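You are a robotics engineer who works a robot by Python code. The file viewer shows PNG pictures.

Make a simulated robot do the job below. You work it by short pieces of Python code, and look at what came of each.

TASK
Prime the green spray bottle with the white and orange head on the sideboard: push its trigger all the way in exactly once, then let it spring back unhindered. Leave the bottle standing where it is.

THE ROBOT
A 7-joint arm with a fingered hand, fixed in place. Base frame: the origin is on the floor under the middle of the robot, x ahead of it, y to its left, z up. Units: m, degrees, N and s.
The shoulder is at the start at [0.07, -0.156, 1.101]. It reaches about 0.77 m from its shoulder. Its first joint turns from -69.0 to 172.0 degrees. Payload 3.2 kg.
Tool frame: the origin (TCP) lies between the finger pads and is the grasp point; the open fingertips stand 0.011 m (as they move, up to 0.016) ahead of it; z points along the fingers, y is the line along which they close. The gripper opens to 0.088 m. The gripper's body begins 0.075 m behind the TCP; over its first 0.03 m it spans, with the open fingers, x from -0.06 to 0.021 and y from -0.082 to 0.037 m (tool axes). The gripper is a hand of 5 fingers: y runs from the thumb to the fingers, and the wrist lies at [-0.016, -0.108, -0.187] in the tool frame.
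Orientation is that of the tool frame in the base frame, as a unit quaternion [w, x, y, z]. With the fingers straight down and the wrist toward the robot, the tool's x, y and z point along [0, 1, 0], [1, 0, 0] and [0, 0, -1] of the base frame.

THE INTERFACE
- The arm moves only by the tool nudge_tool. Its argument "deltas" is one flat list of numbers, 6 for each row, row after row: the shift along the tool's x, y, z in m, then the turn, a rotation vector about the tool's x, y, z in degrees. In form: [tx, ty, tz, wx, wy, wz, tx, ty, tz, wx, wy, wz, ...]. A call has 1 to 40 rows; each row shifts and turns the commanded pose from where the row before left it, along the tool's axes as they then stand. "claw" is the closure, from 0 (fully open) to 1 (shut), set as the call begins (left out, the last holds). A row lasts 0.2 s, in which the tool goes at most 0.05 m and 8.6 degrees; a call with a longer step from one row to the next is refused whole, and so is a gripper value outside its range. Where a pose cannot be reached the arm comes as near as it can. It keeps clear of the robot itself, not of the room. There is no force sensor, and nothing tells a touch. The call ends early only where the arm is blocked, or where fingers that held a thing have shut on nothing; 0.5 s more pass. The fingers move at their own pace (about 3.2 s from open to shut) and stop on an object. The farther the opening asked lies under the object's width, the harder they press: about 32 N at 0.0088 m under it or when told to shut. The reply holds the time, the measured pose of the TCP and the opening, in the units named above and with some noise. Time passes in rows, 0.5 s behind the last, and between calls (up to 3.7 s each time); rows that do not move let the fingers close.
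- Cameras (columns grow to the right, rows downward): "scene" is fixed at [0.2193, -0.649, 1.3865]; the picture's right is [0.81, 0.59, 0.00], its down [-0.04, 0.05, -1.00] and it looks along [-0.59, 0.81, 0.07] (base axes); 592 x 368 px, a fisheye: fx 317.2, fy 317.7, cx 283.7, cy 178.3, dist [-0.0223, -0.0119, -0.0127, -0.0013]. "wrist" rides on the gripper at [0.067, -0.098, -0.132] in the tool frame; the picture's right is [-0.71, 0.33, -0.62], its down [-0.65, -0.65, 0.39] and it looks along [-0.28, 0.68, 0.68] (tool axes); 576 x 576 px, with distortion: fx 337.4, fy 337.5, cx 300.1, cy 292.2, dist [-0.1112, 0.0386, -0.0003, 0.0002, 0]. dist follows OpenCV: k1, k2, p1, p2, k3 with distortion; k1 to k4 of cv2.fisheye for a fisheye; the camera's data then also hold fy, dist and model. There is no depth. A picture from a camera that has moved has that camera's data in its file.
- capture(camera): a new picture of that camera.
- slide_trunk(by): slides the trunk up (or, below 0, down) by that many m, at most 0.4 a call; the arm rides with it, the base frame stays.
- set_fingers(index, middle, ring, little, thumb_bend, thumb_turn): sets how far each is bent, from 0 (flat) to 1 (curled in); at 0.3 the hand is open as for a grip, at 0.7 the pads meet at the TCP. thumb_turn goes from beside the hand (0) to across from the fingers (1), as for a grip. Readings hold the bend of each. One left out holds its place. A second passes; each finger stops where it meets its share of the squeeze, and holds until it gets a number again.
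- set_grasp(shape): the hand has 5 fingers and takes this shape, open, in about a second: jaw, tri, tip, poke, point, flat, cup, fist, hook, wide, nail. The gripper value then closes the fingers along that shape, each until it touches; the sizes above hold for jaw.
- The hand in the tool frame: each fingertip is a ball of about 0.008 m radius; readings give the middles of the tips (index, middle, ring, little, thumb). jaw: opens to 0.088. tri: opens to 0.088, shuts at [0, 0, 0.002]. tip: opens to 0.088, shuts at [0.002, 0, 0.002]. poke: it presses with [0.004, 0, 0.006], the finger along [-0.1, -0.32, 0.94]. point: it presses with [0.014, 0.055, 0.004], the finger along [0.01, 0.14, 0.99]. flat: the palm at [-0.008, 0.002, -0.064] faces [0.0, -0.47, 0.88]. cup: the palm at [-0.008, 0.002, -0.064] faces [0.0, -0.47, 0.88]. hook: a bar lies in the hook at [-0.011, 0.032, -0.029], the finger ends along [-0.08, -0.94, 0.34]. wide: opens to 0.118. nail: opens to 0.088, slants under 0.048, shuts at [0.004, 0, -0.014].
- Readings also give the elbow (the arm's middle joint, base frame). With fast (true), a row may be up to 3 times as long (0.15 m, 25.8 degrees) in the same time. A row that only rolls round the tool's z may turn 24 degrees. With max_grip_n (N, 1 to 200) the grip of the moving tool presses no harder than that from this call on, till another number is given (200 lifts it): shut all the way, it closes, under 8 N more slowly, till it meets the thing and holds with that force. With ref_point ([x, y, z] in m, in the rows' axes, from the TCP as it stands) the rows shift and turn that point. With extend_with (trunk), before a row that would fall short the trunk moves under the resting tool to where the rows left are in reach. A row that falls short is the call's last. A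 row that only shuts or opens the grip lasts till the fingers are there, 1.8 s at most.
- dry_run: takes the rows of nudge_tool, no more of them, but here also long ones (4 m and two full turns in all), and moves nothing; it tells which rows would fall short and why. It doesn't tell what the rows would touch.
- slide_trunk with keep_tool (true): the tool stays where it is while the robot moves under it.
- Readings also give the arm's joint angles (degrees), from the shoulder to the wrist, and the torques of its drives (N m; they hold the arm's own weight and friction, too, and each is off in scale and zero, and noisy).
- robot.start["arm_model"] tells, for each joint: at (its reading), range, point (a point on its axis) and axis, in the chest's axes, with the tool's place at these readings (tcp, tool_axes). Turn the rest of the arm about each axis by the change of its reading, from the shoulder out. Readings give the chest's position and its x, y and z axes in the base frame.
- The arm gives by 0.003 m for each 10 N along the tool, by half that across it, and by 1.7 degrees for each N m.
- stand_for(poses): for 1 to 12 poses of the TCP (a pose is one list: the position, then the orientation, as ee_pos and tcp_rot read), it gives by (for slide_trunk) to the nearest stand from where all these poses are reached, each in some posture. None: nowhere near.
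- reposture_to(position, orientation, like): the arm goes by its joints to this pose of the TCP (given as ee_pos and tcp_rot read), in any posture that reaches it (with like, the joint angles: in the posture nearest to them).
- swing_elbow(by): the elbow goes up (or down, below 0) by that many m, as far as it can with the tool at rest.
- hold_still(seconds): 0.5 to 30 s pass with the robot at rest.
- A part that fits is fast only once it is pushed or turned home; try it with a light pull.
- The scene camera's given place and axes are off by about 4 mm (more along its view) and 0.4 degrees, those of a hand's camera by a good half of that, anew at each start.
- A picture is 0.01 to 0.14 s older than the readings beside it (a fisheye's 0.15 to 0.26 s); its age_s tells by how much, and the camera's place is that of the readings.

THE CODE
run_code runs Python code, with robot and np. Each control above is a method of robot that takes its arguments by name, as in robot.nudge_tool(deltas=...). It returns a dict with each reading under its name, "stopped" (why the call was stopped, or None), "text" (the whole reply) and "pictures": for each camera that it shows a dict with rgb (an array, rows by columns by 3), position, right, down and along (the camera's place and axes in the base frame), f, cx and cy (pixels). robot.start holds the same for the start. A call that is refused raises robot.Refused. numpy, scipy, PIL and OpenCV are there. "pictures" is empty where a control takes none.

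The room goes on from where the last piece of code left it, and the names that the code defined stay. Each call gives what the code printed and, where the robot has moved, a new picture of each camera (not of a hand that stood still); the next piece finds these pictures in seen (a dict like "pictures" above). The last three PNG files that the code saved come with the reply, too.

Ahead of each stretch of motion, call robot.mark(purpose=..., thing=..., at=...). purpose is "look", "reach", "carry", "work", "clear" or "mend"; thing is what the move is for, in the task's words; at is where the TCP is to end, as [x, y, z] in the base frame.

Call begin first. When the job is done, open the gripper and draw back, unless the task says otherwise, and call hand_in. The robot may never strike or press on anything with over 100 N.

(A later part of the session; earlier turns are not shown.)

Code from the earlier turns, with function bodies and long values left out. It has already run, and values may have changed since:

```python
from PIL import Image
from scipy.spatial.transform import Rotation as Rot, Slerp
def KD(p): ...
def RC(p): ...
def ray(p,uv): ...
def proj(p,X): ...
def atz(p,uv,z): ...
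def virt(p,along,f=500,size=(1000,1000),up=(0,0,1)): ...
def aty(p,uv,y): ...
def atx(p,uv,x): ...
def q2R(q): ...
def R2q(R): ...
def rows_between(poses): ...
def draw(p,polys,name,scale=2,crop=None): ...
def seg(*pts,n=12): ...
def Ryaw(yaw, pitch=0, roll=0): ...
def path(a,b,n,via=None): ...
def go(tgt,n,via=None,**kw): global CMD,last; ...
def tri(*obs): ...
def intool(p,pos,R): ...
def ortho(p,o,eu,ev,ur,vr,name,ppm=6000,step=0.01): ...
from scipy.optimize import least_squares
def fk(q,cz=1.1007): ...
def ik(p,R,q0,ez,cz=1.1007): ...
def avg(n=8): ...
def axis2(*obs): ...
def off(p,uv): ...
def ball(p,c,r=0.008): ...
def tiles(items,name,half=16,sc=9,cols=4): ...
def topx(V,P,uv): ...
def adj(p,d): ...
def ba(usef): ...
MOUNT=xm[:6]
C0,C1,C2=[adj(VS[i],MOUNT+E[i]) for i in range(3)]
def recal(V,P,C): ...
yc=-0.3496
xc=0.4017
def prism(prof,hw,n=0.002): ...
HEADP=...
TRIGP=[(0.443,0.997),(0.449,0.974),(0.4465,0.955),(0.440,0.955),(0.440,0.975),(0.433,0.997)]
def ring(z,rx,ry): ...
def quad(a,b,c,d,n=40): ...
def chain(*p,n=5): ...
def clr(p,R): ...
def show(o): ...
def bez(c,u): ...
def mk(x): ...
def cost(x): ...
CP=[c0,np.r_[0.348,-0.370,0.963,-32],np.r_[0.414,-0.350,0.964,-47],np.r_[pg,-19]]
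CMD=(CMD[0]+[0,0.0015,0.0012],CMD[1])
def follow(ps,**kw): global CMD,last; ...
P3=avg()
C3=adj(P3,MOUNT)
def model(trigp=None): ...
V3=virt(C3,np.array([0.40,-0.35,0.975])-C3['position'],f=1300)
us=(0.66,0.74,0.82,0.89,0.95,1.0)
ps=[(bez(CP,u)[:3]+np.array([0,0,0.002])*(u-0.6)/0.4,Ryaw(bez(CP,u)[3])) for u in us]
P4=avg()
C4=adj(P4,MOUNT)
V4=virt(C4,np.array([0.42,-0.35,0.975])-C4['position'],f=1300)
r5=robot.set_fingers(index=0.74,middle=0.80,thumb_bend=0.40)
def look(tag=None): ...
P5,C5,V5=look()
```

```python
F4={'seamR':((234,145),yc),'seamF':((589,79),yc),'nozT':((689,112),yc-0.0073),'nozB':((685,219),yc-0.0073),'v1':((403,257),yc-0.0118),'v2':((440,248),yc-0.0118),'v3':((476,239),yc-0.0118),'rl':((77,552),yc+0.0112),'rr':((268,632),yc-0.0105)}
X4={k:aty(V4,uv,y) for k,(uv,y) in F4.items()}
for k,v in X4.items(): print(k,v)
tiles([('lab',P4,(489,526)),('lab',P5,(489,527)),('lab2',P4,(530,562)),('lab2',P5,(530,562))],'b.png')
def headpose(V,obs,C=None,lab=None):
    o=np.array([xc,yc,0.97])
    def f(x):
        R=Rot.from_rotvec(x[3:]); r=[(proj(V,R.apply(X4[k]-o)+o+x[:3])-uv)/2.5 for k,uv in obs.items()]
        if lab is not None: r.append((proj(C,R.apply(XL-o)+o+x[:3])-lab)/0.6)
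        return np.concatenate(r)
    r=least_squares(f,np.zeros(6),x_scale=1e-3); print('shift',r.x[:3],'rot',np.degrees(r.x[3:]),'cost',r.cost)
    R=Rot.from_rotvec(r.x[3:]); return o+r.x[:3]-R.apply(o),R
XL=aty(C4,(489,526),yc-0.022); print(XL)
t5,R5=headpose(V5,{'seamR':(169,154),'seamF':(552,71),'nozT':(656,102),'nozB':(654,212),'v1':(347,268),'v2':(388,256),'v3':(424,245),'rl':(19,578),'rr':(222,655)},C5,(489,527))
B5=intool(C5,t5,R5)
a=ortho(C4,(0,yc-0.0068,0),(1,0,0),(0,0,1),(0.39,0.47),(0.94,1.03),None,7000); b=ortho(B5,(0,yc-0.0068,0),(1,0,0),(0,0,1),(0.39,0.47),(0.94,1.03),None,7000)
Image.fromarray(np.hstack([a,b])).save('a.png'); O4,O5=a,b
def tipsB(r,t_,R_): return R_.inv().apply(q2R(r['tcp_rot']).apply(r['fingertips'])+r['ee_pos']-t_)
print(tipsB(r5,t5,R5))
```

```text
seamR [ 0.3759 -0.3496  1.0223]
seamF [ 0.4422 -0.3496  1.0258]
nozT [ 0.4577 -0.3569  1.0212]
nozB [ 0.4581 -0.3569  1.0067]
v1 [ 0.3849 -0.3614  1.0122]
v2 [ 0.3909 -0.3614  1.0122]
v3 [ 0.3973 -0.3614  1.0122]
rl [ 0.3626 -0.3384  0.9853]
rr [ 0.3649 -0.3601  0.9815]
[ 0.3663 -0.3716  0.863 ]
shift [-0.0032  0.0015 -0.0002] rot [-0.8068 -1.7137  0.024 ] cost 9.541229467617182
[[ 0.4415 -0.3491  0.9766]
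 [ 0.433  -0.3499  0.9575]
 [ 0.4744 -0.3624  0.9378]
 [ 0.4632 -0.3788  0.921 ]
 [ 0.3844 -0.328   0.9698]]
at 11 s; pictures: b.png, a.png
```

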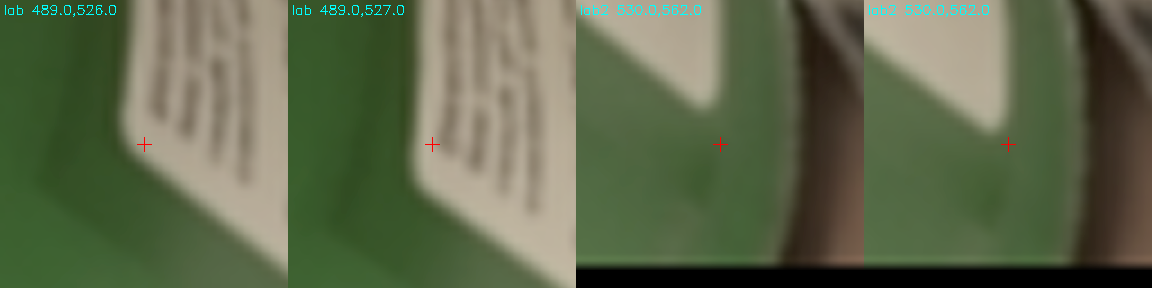

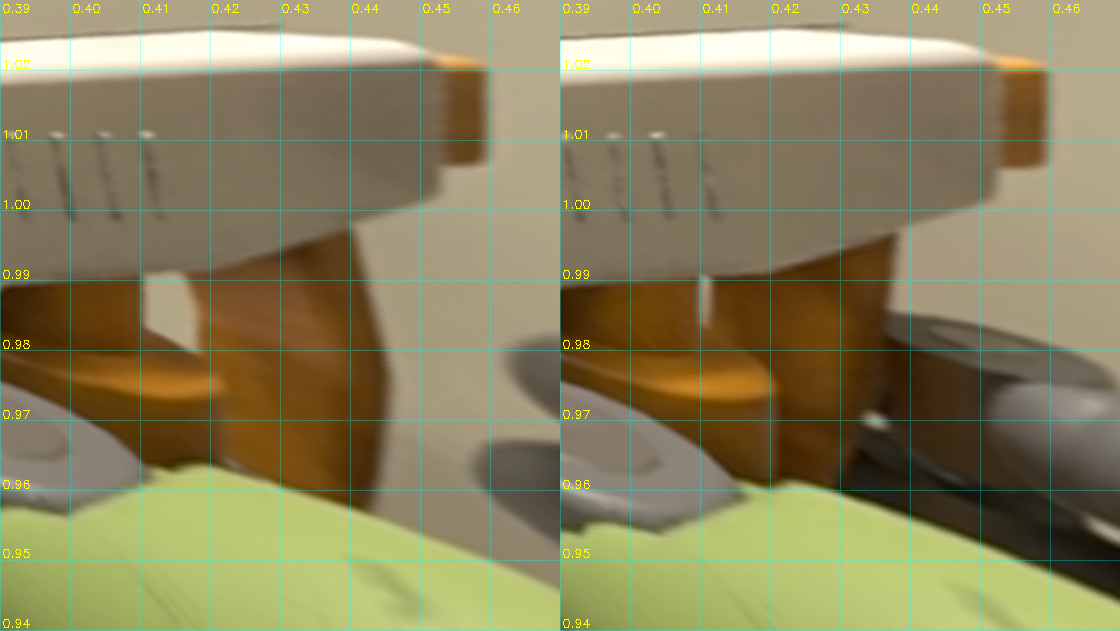

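```python
r6=robot.set_fingers(index=0.88,middle=0.92,thumb_bend=0.46); print(r6['text'])
P6,C6,V6=look()
tiles([('lab',P4,(487,525)),('lab',P5,(487.3,531)),('lab',P6,(487.3,531))],'b.png')
```

```text
time_s: 12.6
ee_pos: [0.4236, -0.344, 0.9672]
tcp_rot: [-0.41, 0.576, 0.41, 0.576]
opening: 0.0431
shape: fingers
bend: [0.68, 0.73, 0.3, 0.3, 0.43, 0.96]
fingertips: [[0.01, 0.013, 0.0014], [-0.0105, 0.0049, -0.0036], [-0.0275, 0.051, -0.0005], [-0.0444, 0.0464, -0.0197], [0.0028, -0.0451, 0.0017]]
joint angles: [144.0, 47.3, -43.5, 97.9, -94.7, 90.6, 115.3]
joint torques: [8.59, -8.42, 1.43, -3.11, 0.98, 1.77, -0.06]
elbow: [0.1765, -0.3487, 1.2144]
trunk travel left (down, up): [-0.727, 0.113]
chest position: [0.001, -0.0016, 1.1015]
chest axes: [[1.0, 0.0, -0.0007], [0.0, 1.0, 0.0023], [0.0007, -0.0023, 1.0]]
cam sd [0. 0. 0.] [0. 0. 0.]
at 13 s; pictures: scene, wrist, a.png, b.png
```

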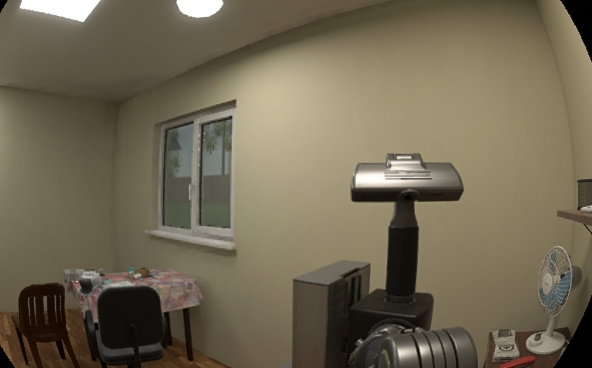

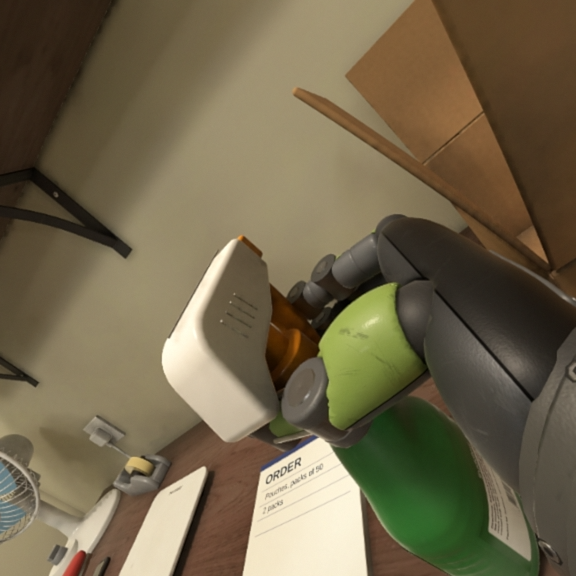

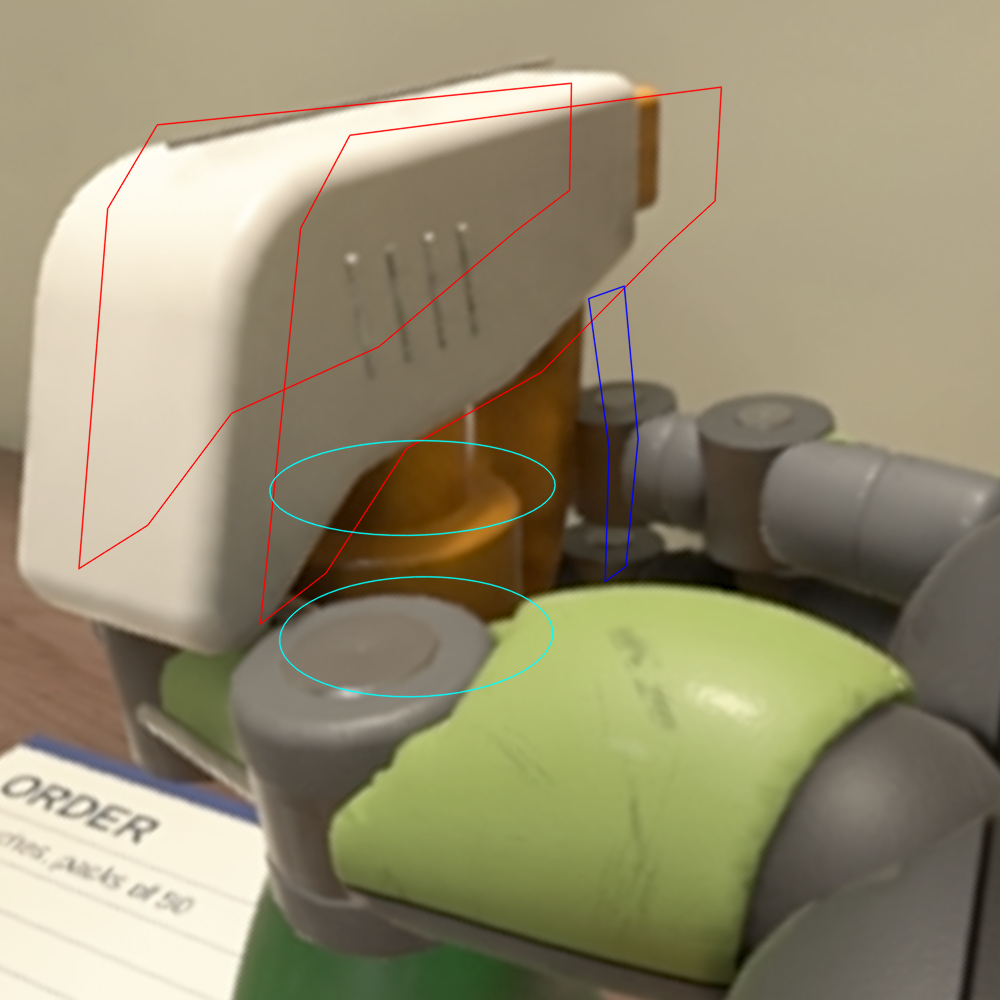

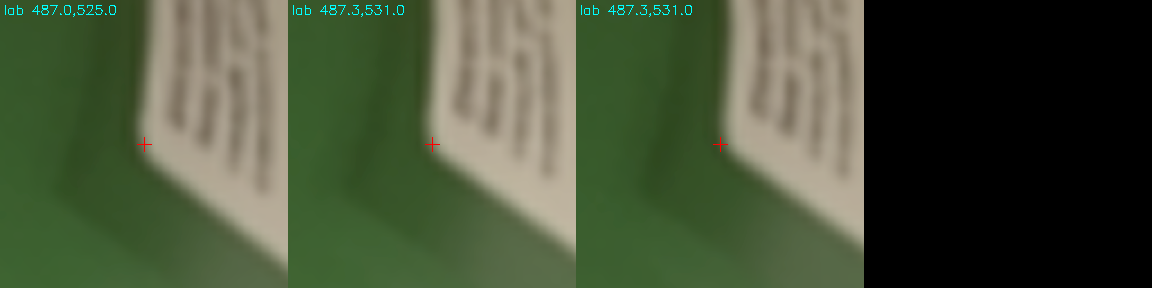

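```python
XL=aty(C4,(487,525),yc-0.022)
t5,R5=headpose(V5,{'seamR':(169,154),'seamF':(552,71),'nozT':(656,102),'nozB':(654,212),'v1':(347,268),'v2':(388,256),'v3':(424,245),'rl':(19,578),'rr':(222,655)},C5,(487.3,531))
t6,R6=headpose(V6,{'seamR':(168,146),'seamF':(551,61),'nozT':(657,92),'nozB':(656,203),'v1':(351,258),'v2':(391,246),'v3':(429,236),'rl':(19,572),'rr':(224,649)},C6,(487.9,530.7))
B5=intool(C5,t5,R5);B6=intool(C6,t6,R6)
ims=[ortho(c,(0,yc-0.0068,0),(1,0,0),(0,0,1),(0.40,0.46),(0.95,1.03),None,7000) for c in (C4,B5,B6)]
Image.fromarray(np.hstack(ims)).save('a.png')
print(tipsB(r5,t5,R5),tipsB(r6,t6,R6))
for t_,R_ in((t5,R5),(t6,R6)): print(R_.apply([[0.364,yc,0.8],[xc,yc,0.8],[0.44,yc,0.8]])+t_)
tiles([('rest',P4,(283,316)),('first',P5,(276,321)),('firm',P6,(276,321))],'b.png',half=36,sc=5,cols=3)
```

```text
shift [-0.0042  0.0012 -0.    ] rot [-0.3915 -1.323   0.3305] cost 6.158866990191713
shift [-0.0049  0.0012 -0.0014] rot [-0.3758 -1.603   0.5836] cost 4.083599951530453
[[ 0.4425 -0.349   0.9767]
 [ 0.4341 -0.3499  0.9576]
 [ 0.4755 -0.3628  0.9382]
 [ 0.4644 -0.3792  0.9214]
 [ 0.3855 -0.3276  0.9693]] [[ 0.4415 -0.3486  0.9775]
 [ 0.4316 -0.3505  0.9573]
 [ 0.4756 -0.363   0.9389]
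 [ 0.4643 -0.3794  0.9222]
 [ 0.3867 -0.3287  0.972 ]]
[[ 0.3638 -0.3498  0.7991]
 [ 0.4015 -0.3496  0.8   ]
 [ 0.4397 -0.3493  0.8009]]
[[ 0.3638 -0.3499  0.7976]
 [ 0.4015 -0.3495  0.7987]
 [ 0.4398 -0.3491  0.7997]]
at 13 s; pictures: a.png, b.png
```

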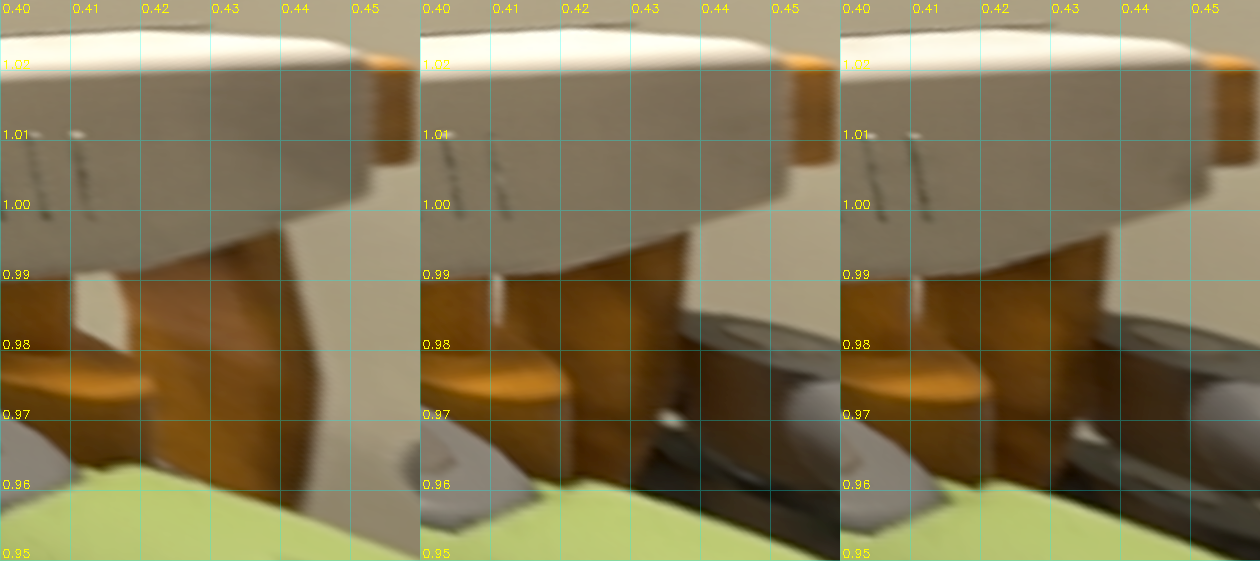

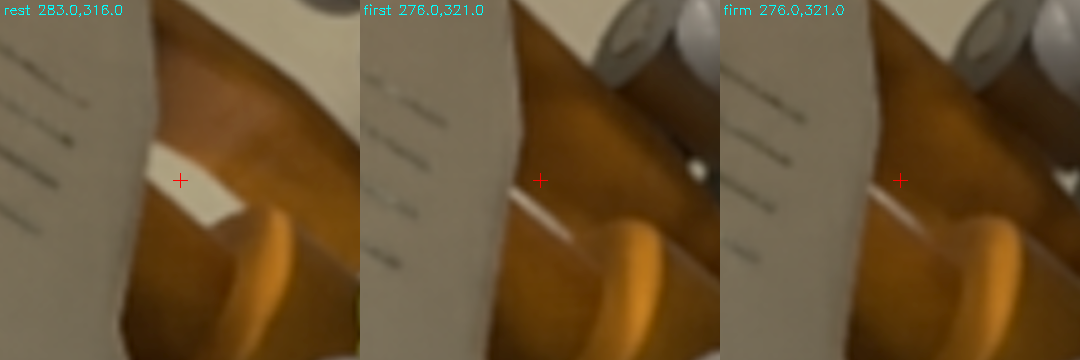

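```python
robot.mark(purpose="clear",thing="green spray bottle's trigger",at=[float(a) for a in CMD[0]])
r7=robot.set_fingers(index=0.3,middle=0.3,thumb_bend=0.36); print(r7['text'])
P7,C7,V7=look()
ims=[ortho(c,(0,yc-0.0068,0),(1,0,0),(0,0,1),(0.39,0.47),(0.94,1.03),None,7000) for c in (C4,C7)]
Image.fromarray(np.hstack(ims)).save('b.png')
```

```text
time_s: 14.3
ee_pos: [0.4235, -0.3438, 0.969]
tcp_rot: [-0.411, 0.576, 0.41, 0.575]
opening: 0.0872
shape: fingers
bend: [0.31, 0.3, 0.3, 0.3, 0.35, 0.98]
fingertips: [[0.0107, 0.051, -0.0015], [-0.0131, 0.0531, -0.0001], [-0.0275, 0.051, -0.0005], [-0.0444, 0.0464, -0.0197], [0.0, -0.0501, 0.0018]]
joint angles: [144.1, 47.1, -43.6, 97.9, -94.6, 90.6, 115.5]
joint torques: [6.98, -7.0, 1.1, -3.0, 0.64, 1.07, -0.14]
elbow: [0.1765, -0.3487, 1.2144]
trunk travel left (down, up): [-0.727, 0.113]
chest position: [0.0005, -0.0012, 1.1015]
chest axes: [[1.0, 0.0, -0.0003], [0.0, 1.0, 0.002], [0.0003, -0.002, 1.0]]
cam sd [0. 0. 0.] [0. 0. 0.]
at 14 s; pictures: scene, wrist, a.png, b.png
```

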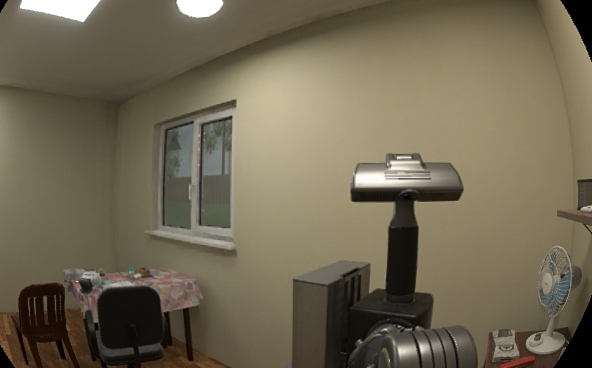

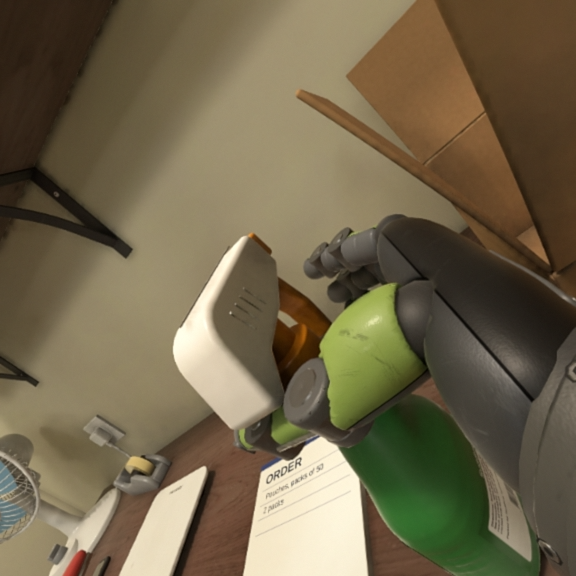

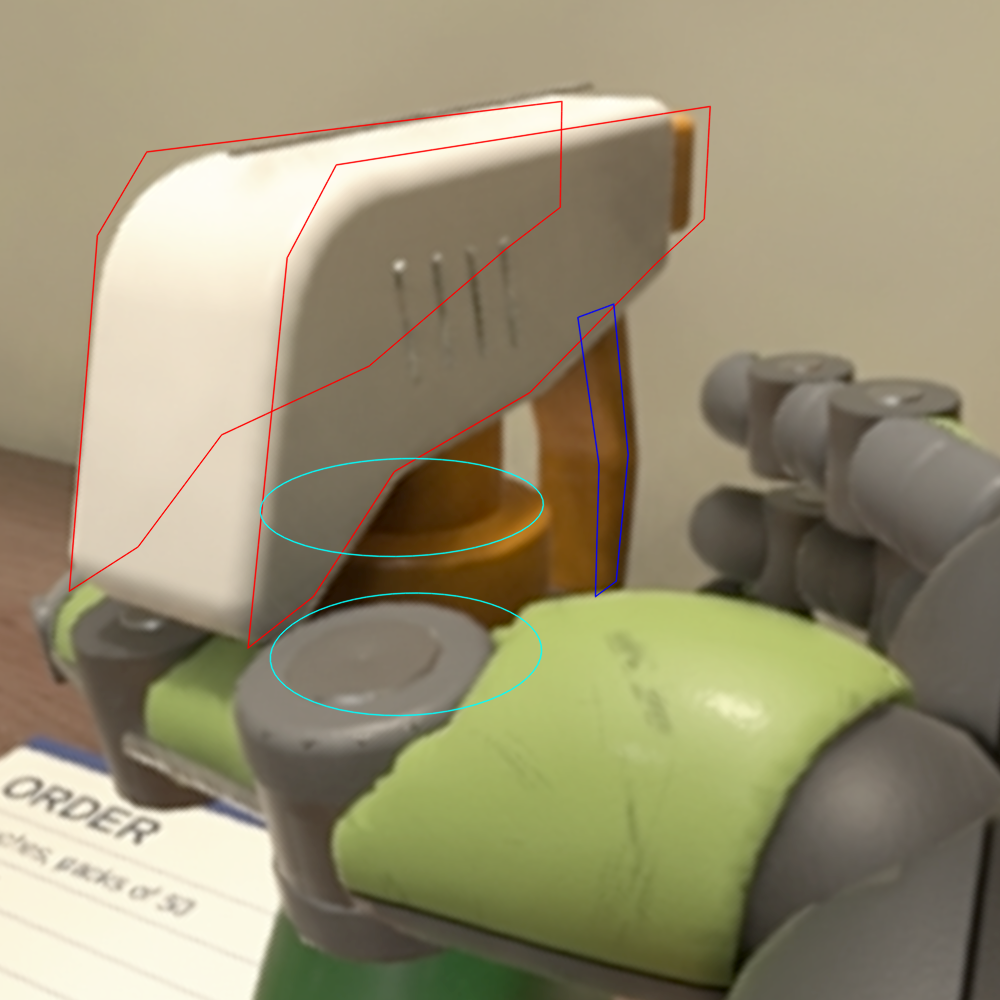

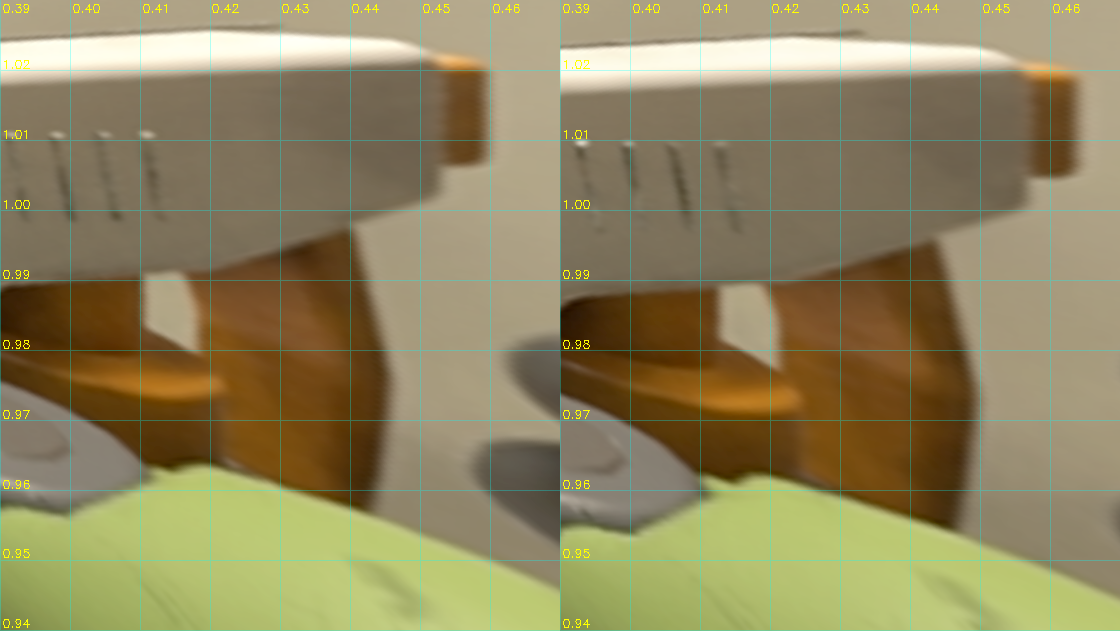

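```python
ps=[(bez(CP,u)[:3],Ryaw(bez(CP,u)[3])) for u in (0.97,0.91,0.83,0.73,0.61)]
ps+=[(np.array(p),Ryaw(-35)) for p in ((0.372,-0.365,0.964),(0.348,-0.374,0.964),(0.324,-0.382,0.964),(0.305,-0.388,0.964),(0.295,-0.391,0.964))]
for p,R in ps: print(p,show(clr(p,R)))
d=robot.dry_run(deltas=rows_between([CMD]+ps))['text']; print(d)
if d.startswith('every row'):
    robot.mark(purpose="clear",thing="green spray bottle",at=[float(a) for a in ps[-1][0]])
    follow(ps,claw=0.0)
    P8=avg(); C8=adj(P8,MOUNT); V8=virt(C8,np.array([0.40,-0.38,0.95])-C8['position'],f=900); draw(V8,model(),'a.png',1)
```

```text
[ 0.4223 -0.343   0.9663] {'fing-trig': 13.6, 'fing-box': 19.5, 'thumb-head': 4.7, 'thumb-body': 5.0, 'palm-box': 13.8}
[ 0.4195 -0.3446  0.9659] {'fing-trig': 12.0, 'fing-box': 18.3, 'thumb-head': 4.1, 'thumb-body': 8.2, 'palm-box': 14.3}
[ 0.4141 -0.3473  0.9654] {'fing-trig': 11.5, 'fing-box': 17.9, 'thumb-head': 4.5, 'thumb-body': 13.9, 'palm-box': 12.6}
[ 0.4051 -0.3513  0.9648] {'fing-trig': 13.3, 'fing-box': 19.2, 'thumb-head': 8.7, 'palm-box': 13.7}
[ 0.3919 -0.3572  0.9642] {'thumb-head': 15.5, 'palm-box': 14.8}
[ 0.372 -0.365  0.964] {'palm-box': 18.9}
[ 0.348 -0.374  0.964] {}
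[ 0.324 -0.382  0.964] {}
[ 0.305 -0.388  0.964] {}
[ 0.295 -0.391  0.964] {}
every row is in reach
fingertips at the last pose, as now bent (base frame): [[0.336, -0.422, 0.974], [0.338, -0.422, 0.95], [0.336, -0.421, 0.935], [0.322, -0.435, 0.918], [0.255, -0.361, 0.963]]
time_s: 17.0
ee_pos: [0.2944, -0.3917, 0.9626]
tcp_rot: [-0.327, 0.629, 0.325, 0.626]
opening: 0.0864
shape: jaw
bend: [0.3, 0.3, 0.3, 0.3, 0.31, 0.97]
fingertips: [[0.0088, 0.0495, -0.0004], [-0.0103, 0.0521, 0.0033], [-0.0275, 0.051, -0.0005], [-0.0444, 0.0464, -0.0197], [-0.0001, -0.053, 0.0021]]
joint angles: [150.0, 48.4, -71.4, 111.4, -91.1, 106.1, 104.4]
joint torques: [3.55, -8.54, -0.95, -2.04, 0.39, 1.13, -0.15]
elbow: [0.1471, -0.3594, 1.2196]
joints allow a turn about the tool's z of: [70.0, -50.0]
trunk travel left (down, up): [-0.727, 0.113]
chest position: [-0.0001, -0.0016, 1.1015]
chest axes: [[1.0, 0.0, 0.0001], [0.0, 1.0, 0.002], [-0.0001, -0.002, 1.0]]
cmd [ 0.295 -0.391  0.964] [-0.3265  0.6272  0.3265  0.6272]
cam sd [0. 0. 0.] [0. 0. 0.]
at 17 s; pictures: scene, wrist, a.png
```

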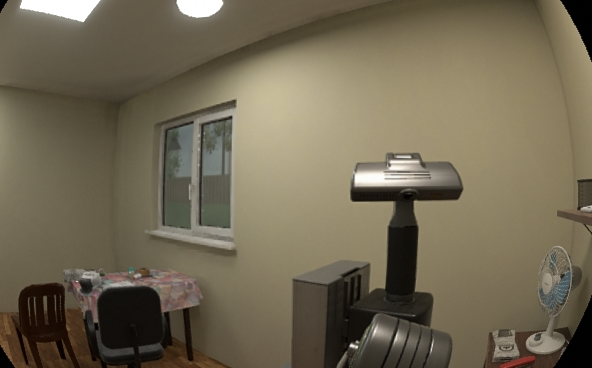

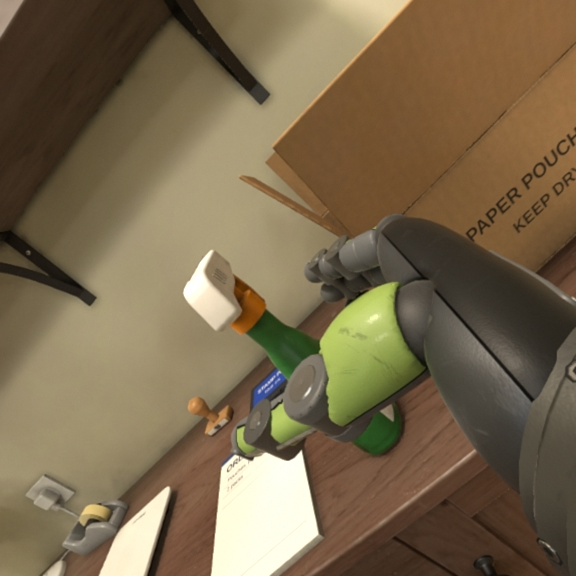

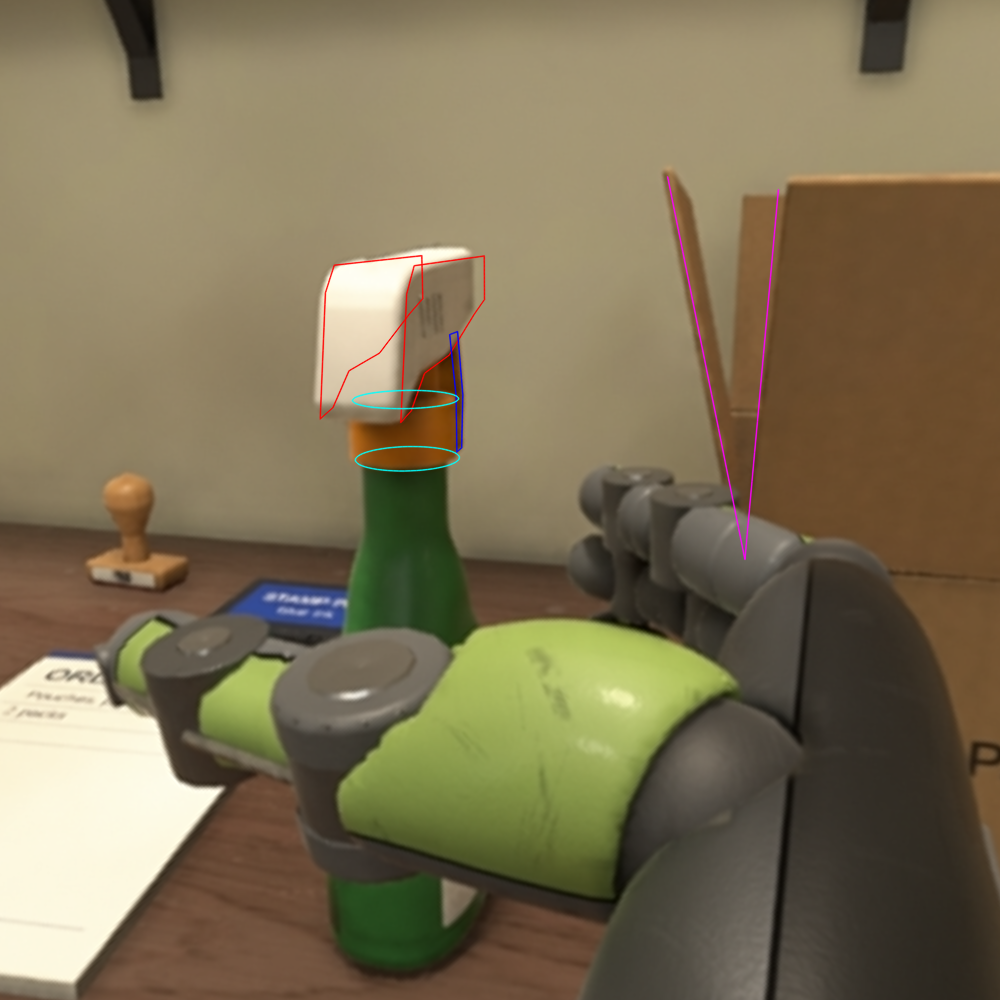

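Request:
hand_in()

```text
Handed in.
```

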